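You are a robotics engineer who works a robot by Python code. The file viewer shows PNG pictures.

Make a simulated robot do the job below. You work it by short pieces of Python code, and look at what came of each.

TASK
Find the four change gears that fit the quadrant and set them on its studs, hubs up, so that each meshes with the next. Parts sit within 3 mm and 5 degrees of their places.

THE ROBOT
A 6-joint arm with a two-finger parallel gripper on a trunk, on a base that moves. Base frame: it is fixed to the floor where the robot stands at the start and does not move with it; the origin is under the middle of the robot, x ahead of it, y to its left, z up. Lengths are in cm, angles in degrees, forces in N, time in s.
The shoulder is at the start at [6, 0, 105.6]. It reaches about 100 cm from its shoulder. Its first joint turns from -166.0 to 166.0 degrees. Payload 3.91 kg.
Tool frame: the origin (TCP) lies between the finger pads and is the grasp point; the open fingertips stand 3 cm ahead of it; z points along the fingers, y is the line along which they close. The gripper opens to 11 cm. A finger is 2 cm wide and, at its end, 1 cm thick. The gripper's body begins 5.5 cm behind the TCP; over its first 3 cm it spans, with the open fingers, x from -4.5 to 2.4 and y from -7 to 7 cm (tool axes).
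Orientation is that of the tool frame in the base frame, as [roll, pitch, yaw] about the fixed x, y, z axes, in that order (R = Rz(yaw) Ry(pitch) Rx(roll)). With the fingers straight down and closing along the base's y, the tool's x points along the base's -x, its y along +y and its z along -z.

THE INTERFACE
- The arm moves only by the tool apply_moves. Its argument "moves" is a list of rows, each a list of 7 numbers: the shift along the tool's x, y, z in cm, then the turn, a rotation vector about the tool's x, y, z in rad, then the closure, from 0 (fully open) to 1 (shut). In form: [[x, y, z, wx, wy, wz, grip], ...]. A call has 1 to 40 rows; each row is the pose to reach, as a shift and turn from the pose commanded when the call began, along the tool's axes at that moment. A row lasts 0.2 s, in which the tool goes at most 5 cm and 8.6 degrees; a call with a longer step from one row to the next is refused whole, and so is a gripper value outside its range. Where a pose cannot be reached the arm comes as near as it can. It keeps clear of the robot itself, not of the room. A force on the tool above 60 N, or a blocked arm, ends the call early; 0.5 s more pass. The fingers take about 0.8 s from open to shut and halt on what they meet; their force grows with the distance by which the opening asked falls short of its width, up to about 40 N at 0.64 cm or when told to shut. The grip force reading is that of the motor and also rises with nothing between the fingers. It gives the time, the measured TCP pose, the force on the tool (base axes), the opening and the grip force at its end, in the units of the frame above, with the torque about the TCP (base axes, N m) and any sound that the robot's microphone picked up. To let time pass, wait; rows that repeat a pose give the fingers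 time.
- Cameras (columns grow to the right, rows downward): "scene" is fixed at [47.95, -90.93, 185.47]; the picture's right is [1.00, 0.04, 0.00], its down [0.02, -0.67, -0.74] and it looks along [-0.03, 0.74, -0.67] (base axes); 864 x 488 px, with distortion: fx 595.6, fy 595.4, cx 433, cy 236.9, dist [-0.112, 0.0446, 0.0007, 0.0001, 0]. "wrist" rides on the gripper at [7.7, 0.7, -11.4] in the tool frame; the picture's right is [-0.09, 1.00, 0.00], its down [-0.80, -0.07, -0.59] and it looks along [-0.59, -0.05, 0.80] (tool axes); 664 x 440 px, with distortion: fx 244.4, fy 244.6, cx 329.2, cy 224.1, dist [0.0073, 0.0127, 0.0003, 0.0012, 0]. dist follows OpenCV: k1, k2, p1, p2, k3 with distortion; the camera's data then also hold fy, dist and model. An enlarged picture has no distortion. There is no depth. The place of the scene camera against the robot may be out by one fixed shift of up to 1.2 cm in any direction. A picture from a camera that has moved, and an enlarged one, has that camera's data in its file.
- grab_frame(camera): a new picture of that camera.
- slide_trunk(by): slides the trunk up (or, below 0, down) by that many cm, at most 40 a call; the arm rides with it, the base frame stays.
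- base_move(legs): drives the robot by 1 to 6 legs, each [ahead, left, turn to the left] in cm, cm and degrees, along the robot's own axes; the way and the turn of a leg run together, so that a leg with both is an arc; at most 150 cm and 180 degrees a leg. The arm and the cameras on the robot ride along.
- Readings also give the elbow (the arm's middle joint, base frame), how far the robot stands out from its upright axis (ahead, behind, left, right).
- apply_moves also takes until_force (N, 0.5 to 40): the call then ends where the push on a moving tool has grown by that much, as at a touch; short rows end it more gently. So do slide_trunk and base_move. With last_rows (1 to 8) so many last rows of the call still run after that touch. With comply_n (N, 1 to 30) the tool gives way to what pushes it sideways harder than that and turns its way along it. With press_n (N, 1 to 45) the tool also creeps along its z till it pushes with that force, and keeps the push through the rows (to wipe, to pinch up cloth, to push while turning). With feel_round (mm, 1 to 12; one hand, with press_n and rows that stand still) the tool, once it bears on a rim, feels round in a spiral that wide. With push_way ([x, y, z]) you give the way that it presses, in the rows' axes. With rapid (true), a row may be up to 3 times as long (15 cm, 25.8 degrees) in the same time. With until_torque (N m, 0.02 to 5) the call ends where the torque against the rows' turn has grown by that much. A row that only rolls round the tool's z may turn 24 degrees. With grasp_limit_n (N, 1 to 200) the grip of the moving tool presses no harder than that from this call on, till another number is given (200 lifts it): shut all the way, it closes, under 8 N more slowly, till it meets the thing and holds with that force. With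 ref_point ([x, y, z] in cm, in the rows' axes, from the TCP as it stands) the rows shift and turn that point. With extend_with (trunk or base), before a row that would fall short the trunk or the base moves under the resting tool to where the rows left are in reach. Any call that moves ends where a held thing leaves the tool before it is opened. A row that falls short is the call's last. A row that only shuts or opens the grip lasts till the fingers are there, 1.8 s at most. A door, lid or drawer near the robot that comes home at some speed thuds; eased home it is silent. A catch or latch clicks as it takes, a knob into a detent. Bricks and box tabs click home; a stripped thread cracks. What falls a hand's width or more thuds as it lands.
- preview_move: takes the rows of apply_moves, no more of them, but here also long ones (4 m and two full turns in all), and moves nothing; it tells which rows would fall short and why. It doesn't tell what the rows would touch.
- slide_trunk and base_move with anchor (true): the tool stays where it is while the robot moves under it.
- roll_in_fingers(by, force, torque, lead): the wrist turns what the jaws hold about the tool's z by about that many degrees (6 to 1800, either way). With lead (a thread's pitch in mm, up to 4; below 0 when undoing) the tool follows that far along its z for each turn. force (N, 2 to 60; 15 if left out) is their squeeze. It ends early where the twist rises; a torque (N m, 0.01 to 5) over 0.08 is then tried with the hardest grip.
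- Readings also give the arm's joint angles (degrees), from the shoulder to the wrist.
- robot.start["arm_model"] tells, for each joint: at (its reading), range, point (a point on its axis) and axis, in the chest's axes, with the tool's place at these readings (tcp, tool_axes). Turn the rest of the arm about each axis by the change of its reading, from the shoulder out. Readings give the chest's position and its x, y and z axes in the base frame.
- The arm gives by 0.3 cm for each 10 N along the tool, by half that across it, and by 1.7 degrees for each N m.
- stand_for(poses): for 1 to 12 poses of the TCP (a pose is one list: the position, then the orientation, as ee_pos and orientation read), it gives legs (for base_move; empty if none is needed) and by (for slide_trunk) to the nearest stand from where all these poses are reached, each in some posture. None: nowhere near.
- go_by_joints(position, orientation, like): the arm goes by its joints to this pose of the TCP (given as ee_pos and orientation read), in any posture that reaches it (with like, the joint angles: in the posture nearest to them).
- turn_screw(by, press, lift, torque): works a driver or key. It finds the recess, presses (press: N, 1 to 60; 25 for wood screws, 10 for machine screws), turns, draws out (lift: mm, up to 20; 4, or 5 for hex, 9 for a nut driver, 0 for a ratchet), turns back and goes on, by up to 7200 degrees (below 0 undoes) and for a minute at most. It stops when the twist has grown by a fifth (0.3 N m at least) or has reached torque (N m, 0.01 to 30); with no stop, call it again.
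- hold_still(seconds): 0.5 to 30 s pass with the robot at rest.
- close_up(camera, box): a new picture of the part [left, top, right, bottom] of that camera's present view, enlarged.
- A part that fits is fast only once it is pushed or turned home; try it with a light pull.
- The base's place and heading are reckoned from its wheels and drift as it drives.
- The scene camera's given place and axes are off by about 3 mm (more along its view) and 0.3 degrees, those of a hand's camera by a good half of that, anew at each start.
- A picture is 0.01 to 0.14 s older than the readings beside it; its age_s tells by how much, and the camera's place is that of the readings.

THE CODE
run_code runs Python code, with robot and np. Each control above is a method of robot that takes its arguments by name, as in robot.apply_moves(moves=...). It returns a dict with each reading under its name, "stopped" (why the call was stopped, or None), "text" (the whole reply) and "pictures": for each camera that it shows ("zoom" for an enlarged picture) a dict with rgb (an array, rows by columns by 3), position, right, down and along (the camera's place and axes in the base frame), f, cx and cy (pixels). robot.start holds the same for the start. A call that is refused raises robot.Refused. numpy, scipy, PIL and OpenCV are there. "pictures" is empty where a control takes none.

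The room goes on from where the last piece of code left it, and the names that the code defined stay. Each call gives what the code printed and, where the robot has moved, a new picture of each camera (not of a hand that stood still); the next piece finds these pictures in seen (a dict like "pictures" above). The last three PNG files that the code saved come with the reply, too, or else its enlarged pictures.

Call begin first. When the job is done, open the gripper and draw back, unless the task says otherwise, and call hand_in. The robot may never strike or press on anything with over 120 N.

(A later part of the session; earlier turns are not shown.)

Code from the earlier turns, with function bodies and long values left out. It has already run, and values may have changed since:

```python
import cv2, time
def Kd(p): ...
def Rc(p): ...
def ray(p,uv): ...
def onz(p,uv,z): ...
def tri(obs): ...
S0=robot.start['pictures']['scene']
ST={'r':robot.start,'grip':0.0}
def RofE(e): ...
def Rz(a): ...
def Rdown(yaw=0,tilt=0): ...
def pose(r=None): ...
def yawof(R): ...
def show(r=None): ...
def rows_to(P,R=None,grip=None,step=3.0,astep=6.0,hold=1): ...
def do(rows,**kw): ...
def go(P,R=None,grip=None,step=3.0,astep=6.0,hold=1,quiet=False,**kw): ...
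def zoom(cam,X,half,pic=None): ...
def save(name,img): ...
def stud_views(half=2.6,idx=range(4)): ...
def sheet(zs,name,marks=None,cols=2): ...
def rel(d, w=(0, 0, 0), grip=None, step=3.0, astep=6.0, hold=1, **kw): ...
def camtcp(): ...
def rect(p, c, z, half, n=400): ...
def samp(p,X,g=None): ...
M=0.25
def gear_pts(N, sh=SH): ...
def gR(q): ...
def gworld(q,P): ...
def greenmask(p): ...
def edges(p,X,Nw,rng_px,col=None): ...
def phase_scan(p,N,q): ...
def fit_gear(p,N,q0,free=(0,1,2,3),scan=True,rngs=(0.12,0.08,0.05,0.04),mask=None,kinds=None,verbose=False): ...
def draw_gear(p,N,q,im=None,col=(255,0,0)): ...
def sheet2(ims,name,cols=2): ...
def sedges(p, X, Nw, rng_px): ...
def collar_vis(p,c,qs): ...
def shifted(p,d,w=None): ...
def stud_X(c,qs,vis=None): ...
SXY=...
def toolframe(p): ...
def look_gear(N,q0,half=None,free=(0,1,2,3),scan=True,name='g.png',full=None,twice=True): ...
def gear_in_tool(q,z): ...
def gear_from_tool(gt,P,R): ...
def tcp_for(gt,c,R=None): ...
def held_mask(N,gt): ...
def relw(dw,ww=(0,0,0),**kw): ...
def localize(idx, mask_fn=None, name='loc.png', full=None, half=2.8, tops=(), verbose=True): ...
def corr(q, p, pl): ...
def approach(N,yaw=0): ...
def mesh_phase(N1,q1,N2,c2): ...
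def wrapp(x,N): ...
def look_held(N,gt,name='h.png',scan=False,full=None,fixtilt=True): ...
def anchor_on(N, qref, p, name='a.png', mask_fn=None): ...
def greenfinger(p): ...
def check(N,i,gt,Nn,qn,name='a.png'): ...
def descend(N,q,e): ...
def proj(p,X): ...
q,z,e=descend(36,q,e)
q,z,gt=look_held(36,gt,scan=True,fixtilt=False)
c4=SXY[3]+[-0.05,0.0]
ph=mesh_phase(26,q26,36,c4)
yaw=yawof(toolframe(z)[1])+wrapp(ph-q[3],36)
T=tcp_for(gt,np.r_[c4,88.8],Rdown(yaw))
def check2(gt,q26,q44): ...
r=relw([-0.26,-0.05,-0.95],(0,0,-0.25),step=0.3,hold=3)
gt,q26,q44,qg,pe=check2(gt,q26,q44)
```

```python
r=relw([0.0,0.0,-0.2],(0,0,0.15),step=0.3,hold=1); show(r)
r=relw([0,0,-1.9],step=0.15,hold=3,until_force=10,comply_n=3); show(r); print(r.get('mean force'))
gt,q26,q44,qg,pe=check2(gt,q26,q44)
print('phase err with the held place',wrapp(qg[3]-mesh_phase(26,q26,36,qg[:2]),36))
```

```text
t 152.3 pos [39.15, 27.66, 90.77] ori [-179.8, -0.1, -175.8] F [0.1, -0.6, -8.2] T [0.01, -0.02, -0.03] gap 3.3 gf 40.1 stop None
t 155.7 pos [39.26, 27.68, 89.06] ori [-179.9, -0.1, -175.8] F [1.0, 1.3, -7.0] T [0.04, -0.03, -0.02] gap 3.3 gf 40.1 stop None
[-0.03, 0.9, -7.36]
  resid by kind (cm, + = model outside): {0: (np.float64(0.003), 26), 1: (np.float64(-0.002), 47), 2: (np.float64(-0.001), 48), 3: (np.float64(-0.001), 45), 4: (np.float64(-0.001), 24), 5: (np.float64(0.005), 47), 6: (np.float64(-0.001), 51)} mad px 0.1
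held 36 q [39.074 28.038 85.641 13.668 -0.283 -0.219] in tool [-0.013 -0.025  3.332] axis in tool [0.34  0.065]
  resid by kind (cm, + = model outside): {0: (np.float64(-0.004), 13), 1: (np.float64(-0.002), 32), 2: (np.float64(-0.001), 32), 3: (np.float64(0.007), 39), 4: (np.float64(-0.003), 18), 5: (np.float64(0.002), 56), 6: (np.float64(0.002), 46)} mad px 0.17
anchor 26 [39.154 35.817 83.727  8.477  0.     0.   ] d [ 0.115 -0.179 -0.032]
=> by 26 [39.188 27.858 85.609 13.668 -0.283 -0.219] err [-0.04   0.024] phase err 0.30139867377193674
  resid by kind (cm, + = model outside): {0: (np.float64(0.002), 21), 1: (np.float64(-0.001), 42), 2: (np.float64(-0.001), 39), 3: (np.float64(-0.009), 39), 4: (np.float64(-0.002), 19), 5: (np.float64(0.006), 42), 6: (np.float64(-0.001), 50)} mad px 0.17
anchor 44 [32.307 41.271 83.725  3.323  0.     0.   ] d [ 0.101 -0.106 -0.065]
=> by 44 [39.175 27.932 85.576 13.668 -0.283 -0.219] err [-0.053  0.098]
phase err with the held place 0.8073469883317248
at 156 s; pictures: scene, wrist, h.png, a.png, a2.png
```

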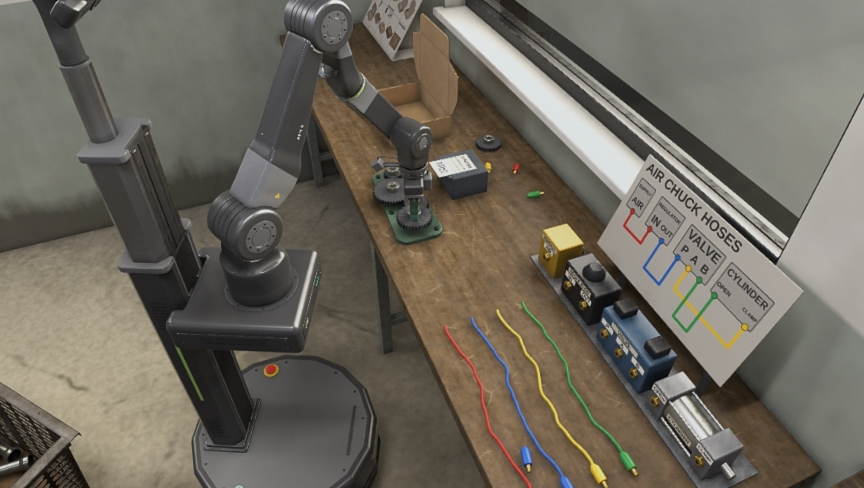

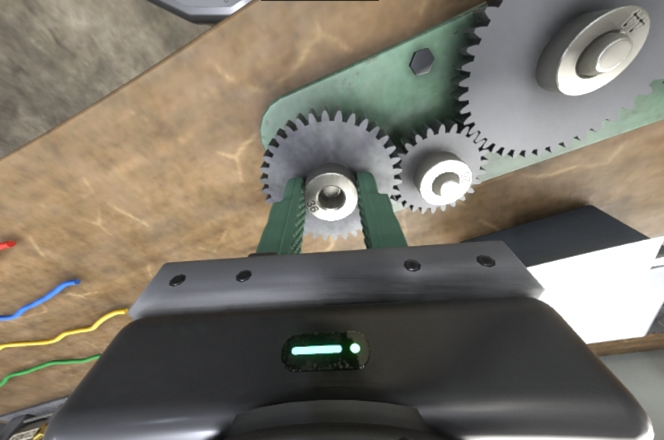

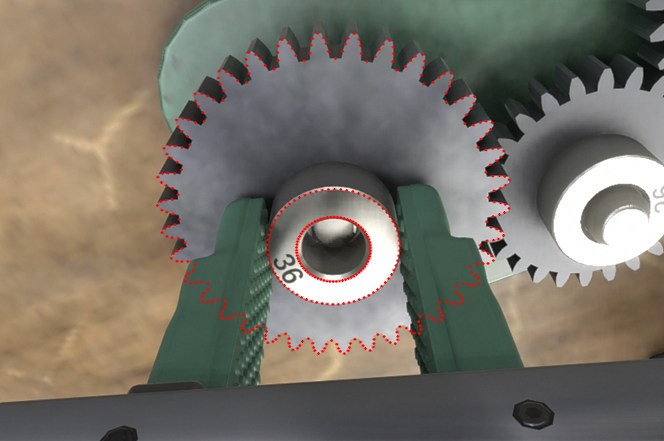

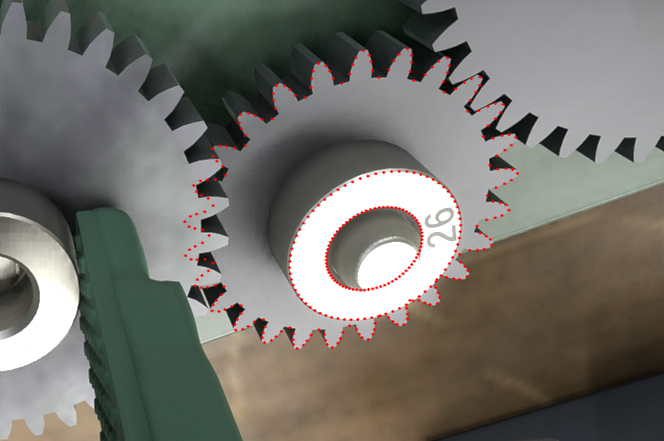

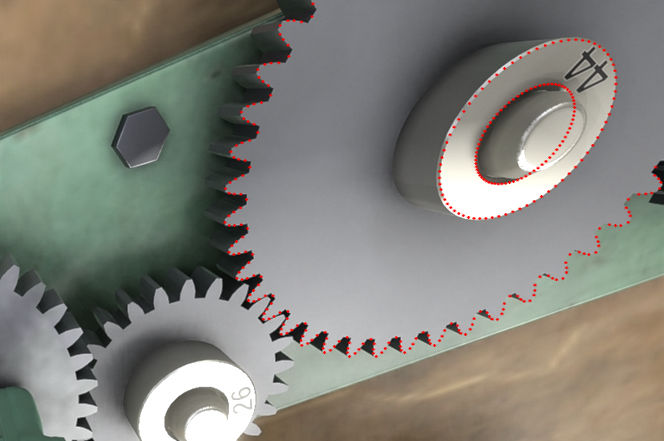

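```python
r=relw([0,0,0],(0,0,-0.2),hold=3); show(r)
gt,q26,q44,qg,pe=check2(gt,q26,q44)
pe2=wrapp(qg[3]-mesh_phase(26,q26,36,qg[:2]),36); print('phase err with the held place',pe2)
if abs(pe2)<0.55:
    r=relw([0,0,-2.5],step=0.12,hold=0,until_force=8,comply_n=3); show(r)
    gt,q26,q44,qg,pe=check2(gt,q26,q44)
```

```text
t 156.6 pos [39.26, 27.68, 89.07] ori [-179.7, -0.1, -176.3] F [-0.3, 0.3, -6.0] T [0.03, 0.01, 0.0] gap 3.3 gf 40.4 stop None
  resid by kind (cm, + = model outside): {0: (np.float64(0.003), 23), 1: (np.float64(-0.002), 44), 2: (np.float64(-0.001), 49), 3: (np.float64(-0.001), 47), 4: (np.float64(-0.001), 24), 5: (np.float64(0.005), 46), 6: (np.float64(-0.0), 50)} mad px 0.1
held 36 q [39.191 27.955 85.596 13.083 -0.468 -0.177] in tool [-0.013 -0.026  3.332] axis in tool [0.344 0.074]
  resid by kind (cm, + = model outside): {0: (np.float64(-0.002), 15), 1: (np.float64(-0.001), 34), 2: (np.float64(-0.0), 29), 3: (np.float64(0.007), 35), 4: (np.float64(-0.001), 17), 5: (np.float64(0.002), 57), 6: (np.float64(0.003), 51)} mad px 0.21
anchor 26 [39.285 35.732 83.643  8.426  0.     0.   ] d [-0.017 -0.095  0.052]
=> by 26 [39.174 27.859 85.648 13.083 -0.468 -0.177] err [-0.054  0.025] phase err -0.3205209085142684
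  resid by kind (cm, + = model outside): {0: (np.float64(-0.0), 16), 1: (np.float64(-0.001), 39), 2: (np.float64(0.0), 39), 3: (np.float64(-0.004), 35), 4: (np.float64(-0.001), 20), 5: (np.float64(0.004), 45), 6: (np.float64(0.004), 39)} mad px 0.2
anchor 44 [32.446 41.209 83.616  3.235  0.     0.   ] d [-0.038 -0.043  0.044]
=> by 44 [39.154 27.912 85.641 13.083 -0.468 -0.177] err [-0.075  0.078]
phase err with the held place 0.36198315269091097
t 161.0 pos [39.09, 27.63, 86.99] ori [-179.7, -0.1, -176.3] F [0.5, 0.5, -6.5] T [0.02, -0.02, 0.02] gap 3.3 gf 40.0 stop stopped in row 20: the force on the tool changed by as much as was asked; the commanded pose now lies on the row's line, as far along as the tool got
  resid by kind (cm, + = model outside): {0: (np.float64(0.002), 22), 1: (np.float64(-0.002), 45), 2: (np.float64(-0.001), 48), 3: (np.float64(-0.001), 47), 4: (np.float64(-0.0), 24), 5: (np.float64(0.005), 49), 6: (np.float64(-0.001), 56)} mad px 0.1
held 36 q [39.127 27.946 83.793 13.218 -0.218 -0.221] in tool [-0.011 -0.025  3.329] axis in tool [0.284 0.015]
  resid by kind (cm, + = model outside): {0: (np.float64(-0.002), 18), 1: (np.float64(-0.001), 32), 2: (np.float64(-0.001), 35), 3: (np.float64(0.008), 33), 4: (np.float64(-0.001), 18), 5: (np.float64(0.001), 60), 6: (np.float64(0.002), 51)} mad px 0.14
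anchor 26 [39.193 35.725 83.775  8.579  0.     0.   ] d [ 0.075 -0.088 -0.08 ]
=> by 26 [39.202 27.858 83.713 13.218 -0.218 -0.221] err [-0.026  0.024] phase err -0.07457731165657044
  resid by kind (cm, + = model outside): {0: (np.float64(0.0), 19), 1: (np.float64(-0.002), 35), 2: (np.float64(-0.001), 36), 3: (np.float64(-0.006), 38), 4: (np.float64(-0.002), 21), 5: (np.float64(0.01), 41), 6: (np.float64(-0.004), 41)} mad px 0.21
anchor 44 [32.338 41.171 83.764  3.437  0.     0.   ] d [ 0.069 -0.005 -0.104]
=> by 44 [39.196 27.941 83.689 13.218 -0.218 -0.221] err [-0.032  0.107]
at 161 s; pictures: scene, wrist, h.png, a.png, a2.png
```

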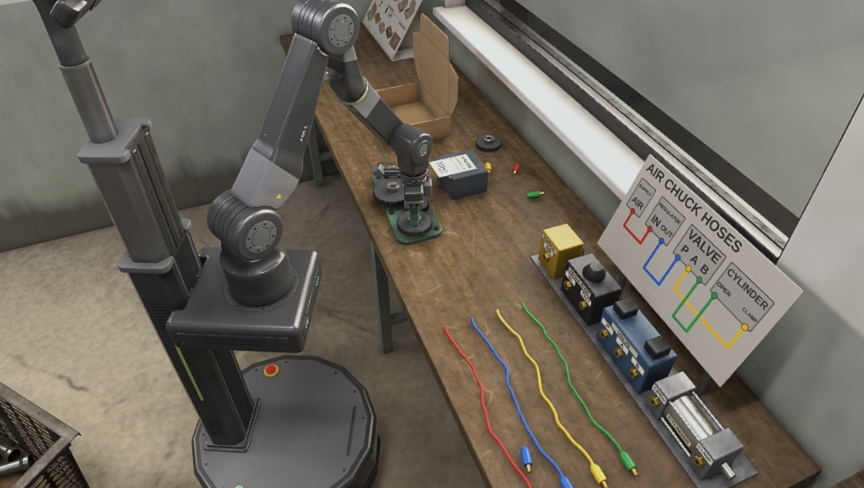

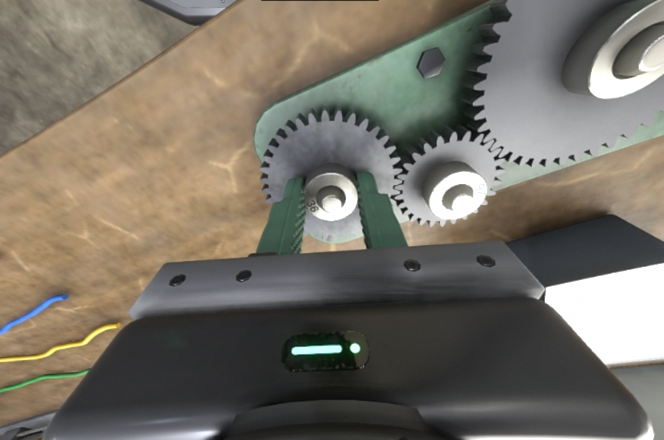

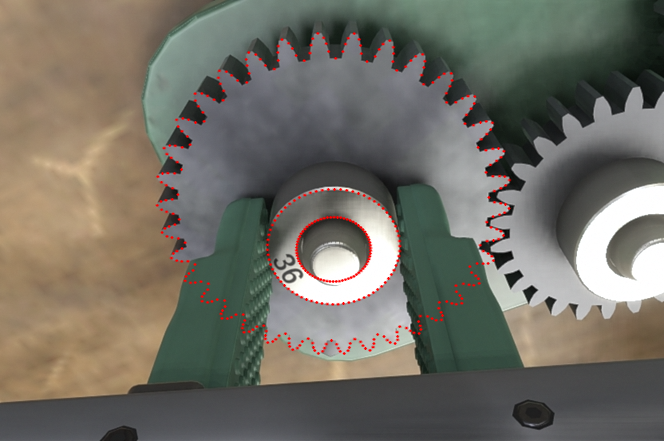

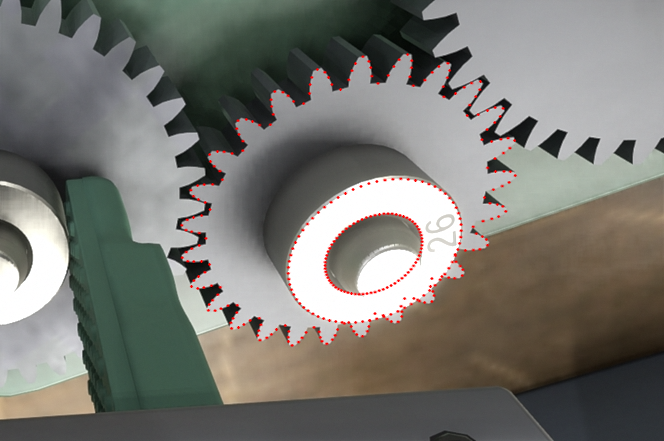

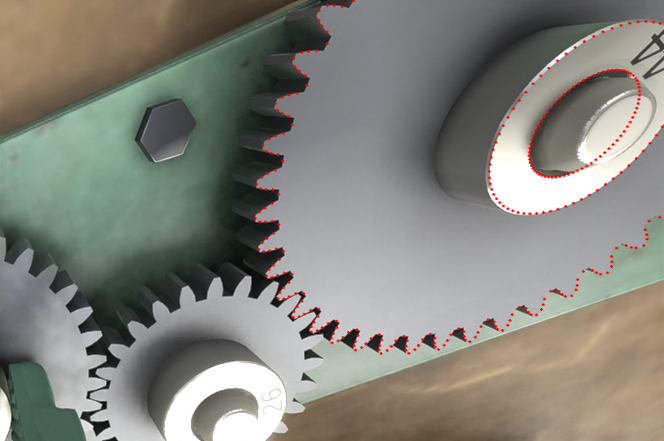

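```python
r=relw([0,0,-0.12],hold=2); show(r)
r=do([[0,0,0,0,0,0,0.58]]*3); show(r)
r=relw([0,0,4],step=1.0,hold=0); show(r)
r=go([35,37,100],Rdown(0),grip=0.0,step=2,hold=3)
p=camtcp(); pl=localize([],full=p,tops=[0,1,2,3],name=None)
F={}
for i,(N,ph) in enumerate([(20,.8),(44,3.3),(26,8.5),(36,3.2)]):
    q,z=look_gear(N,np.r_[SXY[i],83.65,ph,0,0],full=p,name=None,free=range(6)); F[N]=corr(q,z,pl); print(N,F[N],'off stud',F[N][:2]-SXY[i])
for a,b in[(20,44),(44,26),(26,36)]:
    print(a,b,'dist',np.linalg.norm(F[a][:2]-F[b][:2]),'nominal',(a+b)*M/2,'phase err',wrapp(F[b][3]-mesh_phase(a,F[a],b,F[b][:2]),b))
za=zoom('wrist',np.r_[35.5,37.5,83.6],12.5,p); save('all.png',za['rgb'])
zb=zoom('wrist',np.r_[SXY[2]*.58+SXY[3]*.42,83.6],4,p); save('m.png',zb['rgb'])
```

```text
t 161.6 pos [39.13, 27.63, 86.98] ori [-179.7, -0.2, -176.3] F [-1.3, 0.6, -4.9] T [0.07, 0.09, 0.06] gap 3.3 gf 40.0 stop None
t 162.8 pos [39.14, 27.64, 86.93] ori [-179.8, -0.3, -176.4] F [0.5, 0.2, 1.0] T [-0.01, 0.01, 0.03] gap 4.61 gf 0.0 stop None
t 164.1 pos [39.06, 27.89, 90.92] ori [-179.8, -0.3, -176.4] F [-0.3, -0.6, -0.4] T [-0.01, 0.01, -0.02] gap 4.61 gf 0.0 stop None
t 166.1 pos [35.01, 36.71, 100.07] ori [-179.9, 0.5, -179.9] F [0.0, 0.0, 0.4] T [0.02, 0.0, -0.03] gap 11.02 gf 0.1 stop None
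loc d [-0.017 -0.023 -0.041] w [-0.146 -0.122  0.013] n {0: 30, 1: 34, 2: 35, 3: 29} mad 0.004992581734461067
  resid by kind (cm, + = model outside): {0: (np.float64(-0.003), 14), 1: (np.float64(-0.001), 31), 2: (np.float64(0.001), 33), 3: (np.float64(0.016), 17), 4: (np.float64(0.001), 15), 5: (np.float64(0.005), 45), 6: (np.float64(-0.005), 63)} mad px 0.27
20 [31.648 49.135 83.651  0.808 -0.13  -0.101] off stud [-0.009 -0.081]
  resid by kind (cm, + = model outside): {0: (np.float64(0.003), 31), 1: (np.float64(-0.001), 69), 2: (np.float64(0.0), 74), 3: (np.float64(-0.005), 73), 4: (np.float64(0.002), 42), 5: (np.float64(-0.023), 36), 6: (np.float64(-0.002), 57)} mad px 0.13
44 [32.385 41.11  83.74   3.292 -0.262 -0.059] off stud [-0.043 -0.075]
  resid by kind (cm, + = model outside): {0: (np.float64(-0.002), 24), 1: (np.float64(-0.002), 46), 2: (np.float64(-0.001), 42), 3: (np.float64(0.007), 38), 4: (np.float64(-0.0), 22), 5: (np.float64(0.006), 42), 6: (np.float64(-0.003), 61)} mad px 0.14
26 [39.232 35.657 83.747  8.403 -0.3   -0.026] off stud [-0.116 -0.022]
  resid by kind (cm, + = model outside): {0: (np.float64(0.001), 24), 1: (np.float64(-0.003), 52), 2: (np.float64(-0.002), 53), 3: (np.float64(-0.003), 56), 4: (np.float64(-0.001), 30), 5: (np.float64(0.003), 45), 6: (np.float64(0.001), 64)} mad px 0.11
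36 [39.171 27.882 83.781  3.113 -0.208 -0.122] off stud [-0.107  0.048]
20 44 dist 8.058466446608989 nominal 8.0 phase err 0.1237573713731761
44 26 dist 8.753728658313175 nominal 8.75 phase err 0.018157127441265075
26 36 dist 7.77503949974501 nominal 7.75 phase err -0.03472175914601827
at 166 s; pictures: scene, wrist, all.png, m.png
```

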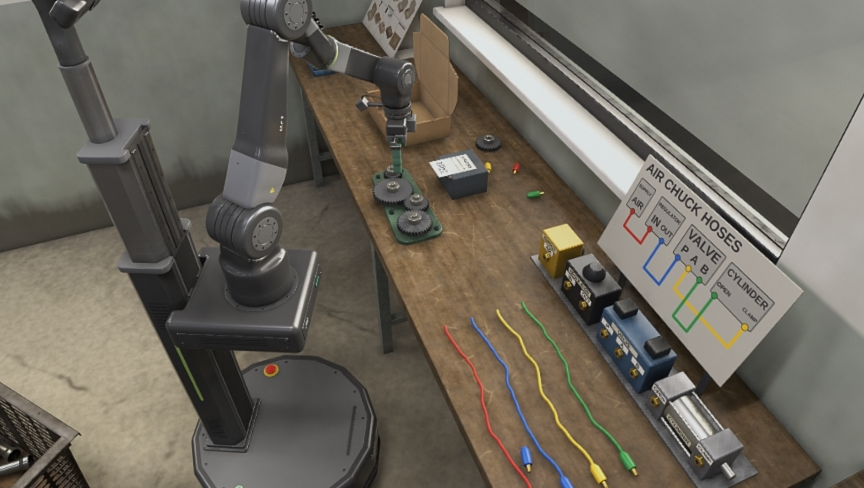

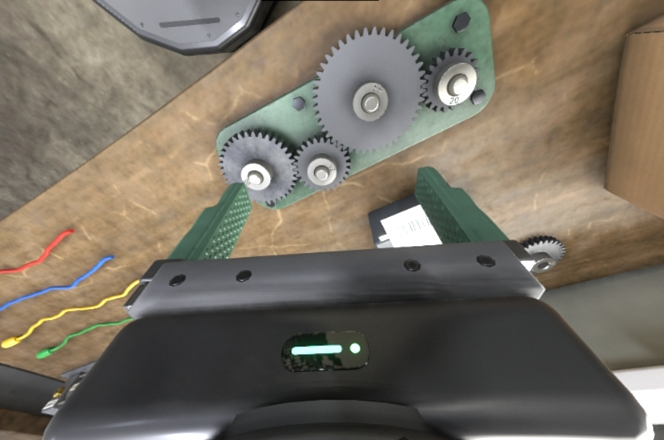

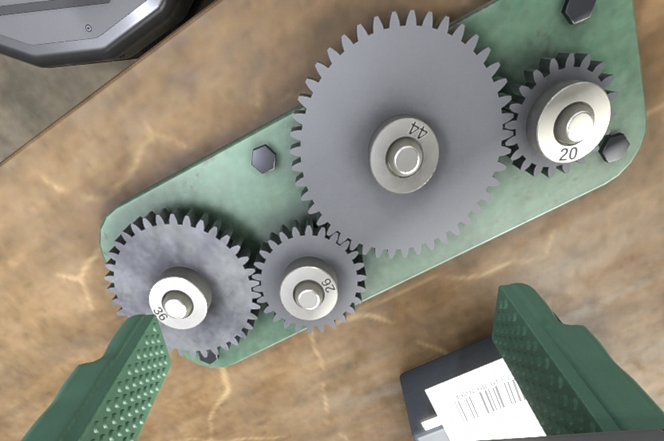

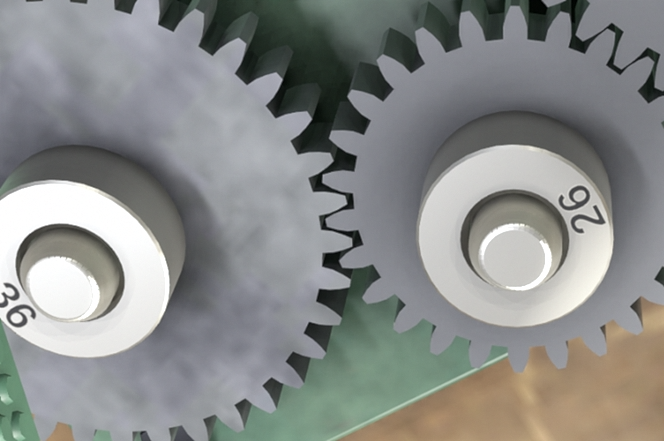

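```python
go([30,38,114],Rdown(0),grip=0.0,quiet=True)
go([10,44,120],Rdown(0),grip=0.0)
r=robot.hold_still(seconds=2); ST['r']=r
S1=robot.grab_frame(camera='scene')['pictures']['scene']
a=cv2.GaussianBlur(S0['rgb'].astype(np.float32),(0,0),1);b=cv2.GaussianBlur(S1['rgb'].astype(np.float32),(0,0),1)
b*=a.mean((0,1))/b.mean((0,1))
save('diff.png',np.clip(np.abs(a-b)*4,0,255))
ze=robot.close_up(camera='scene',box=[345,150,515,250])['pictures']['zoom']; save('end.png',ze['rgb'])
```

```text
t 170.5 pos [10.06, 44.07, 120.4] ori [180.0, 0.0, -179.9] F [0.0, 0.8, 0.0] T [0.04, 0.0, 0.0] gap 11.02 gf 0.1 stop None
at 172 s; pictures: scene, wrist, diff.png, end.png
```

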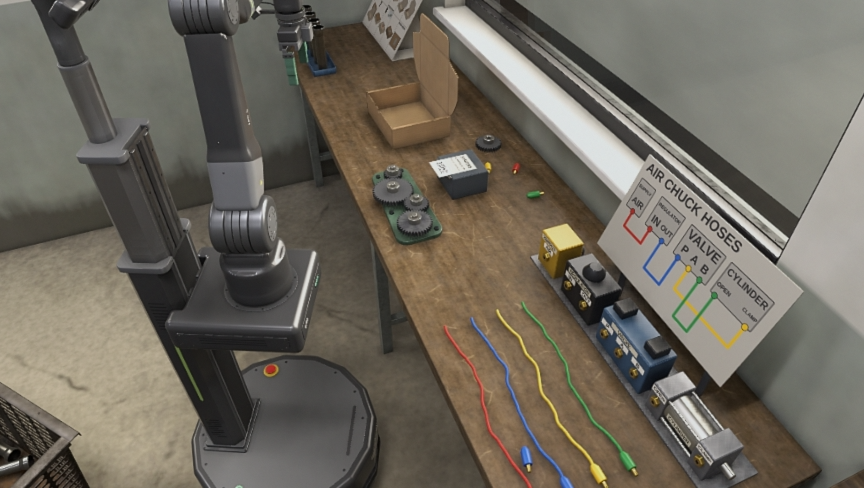

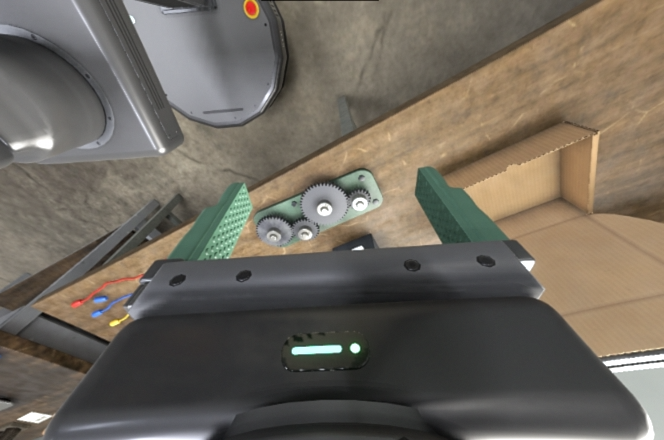

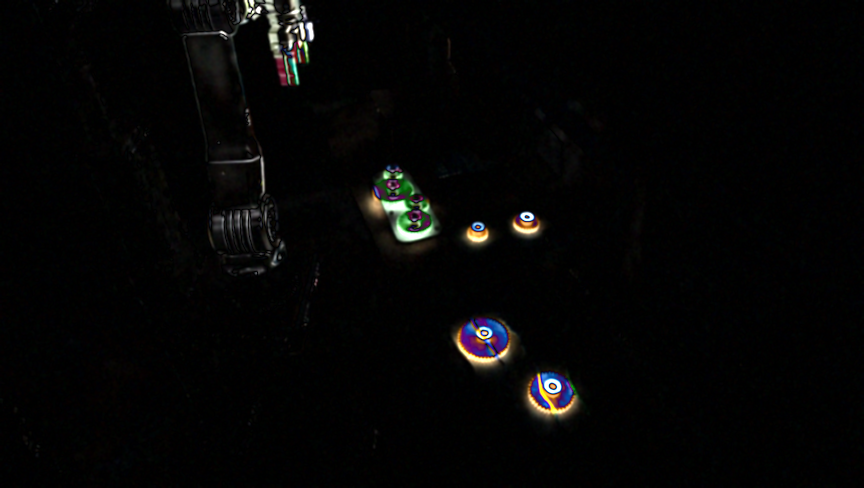

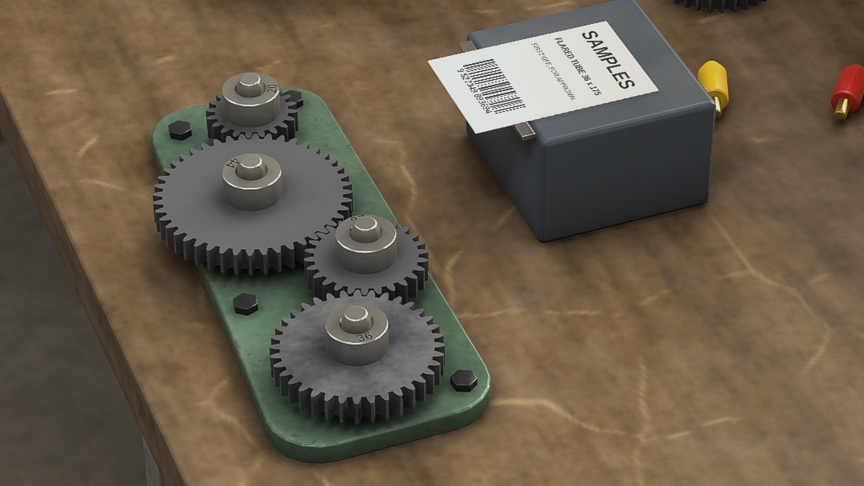

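Request:
hand_in()

```text
Handed in.
```

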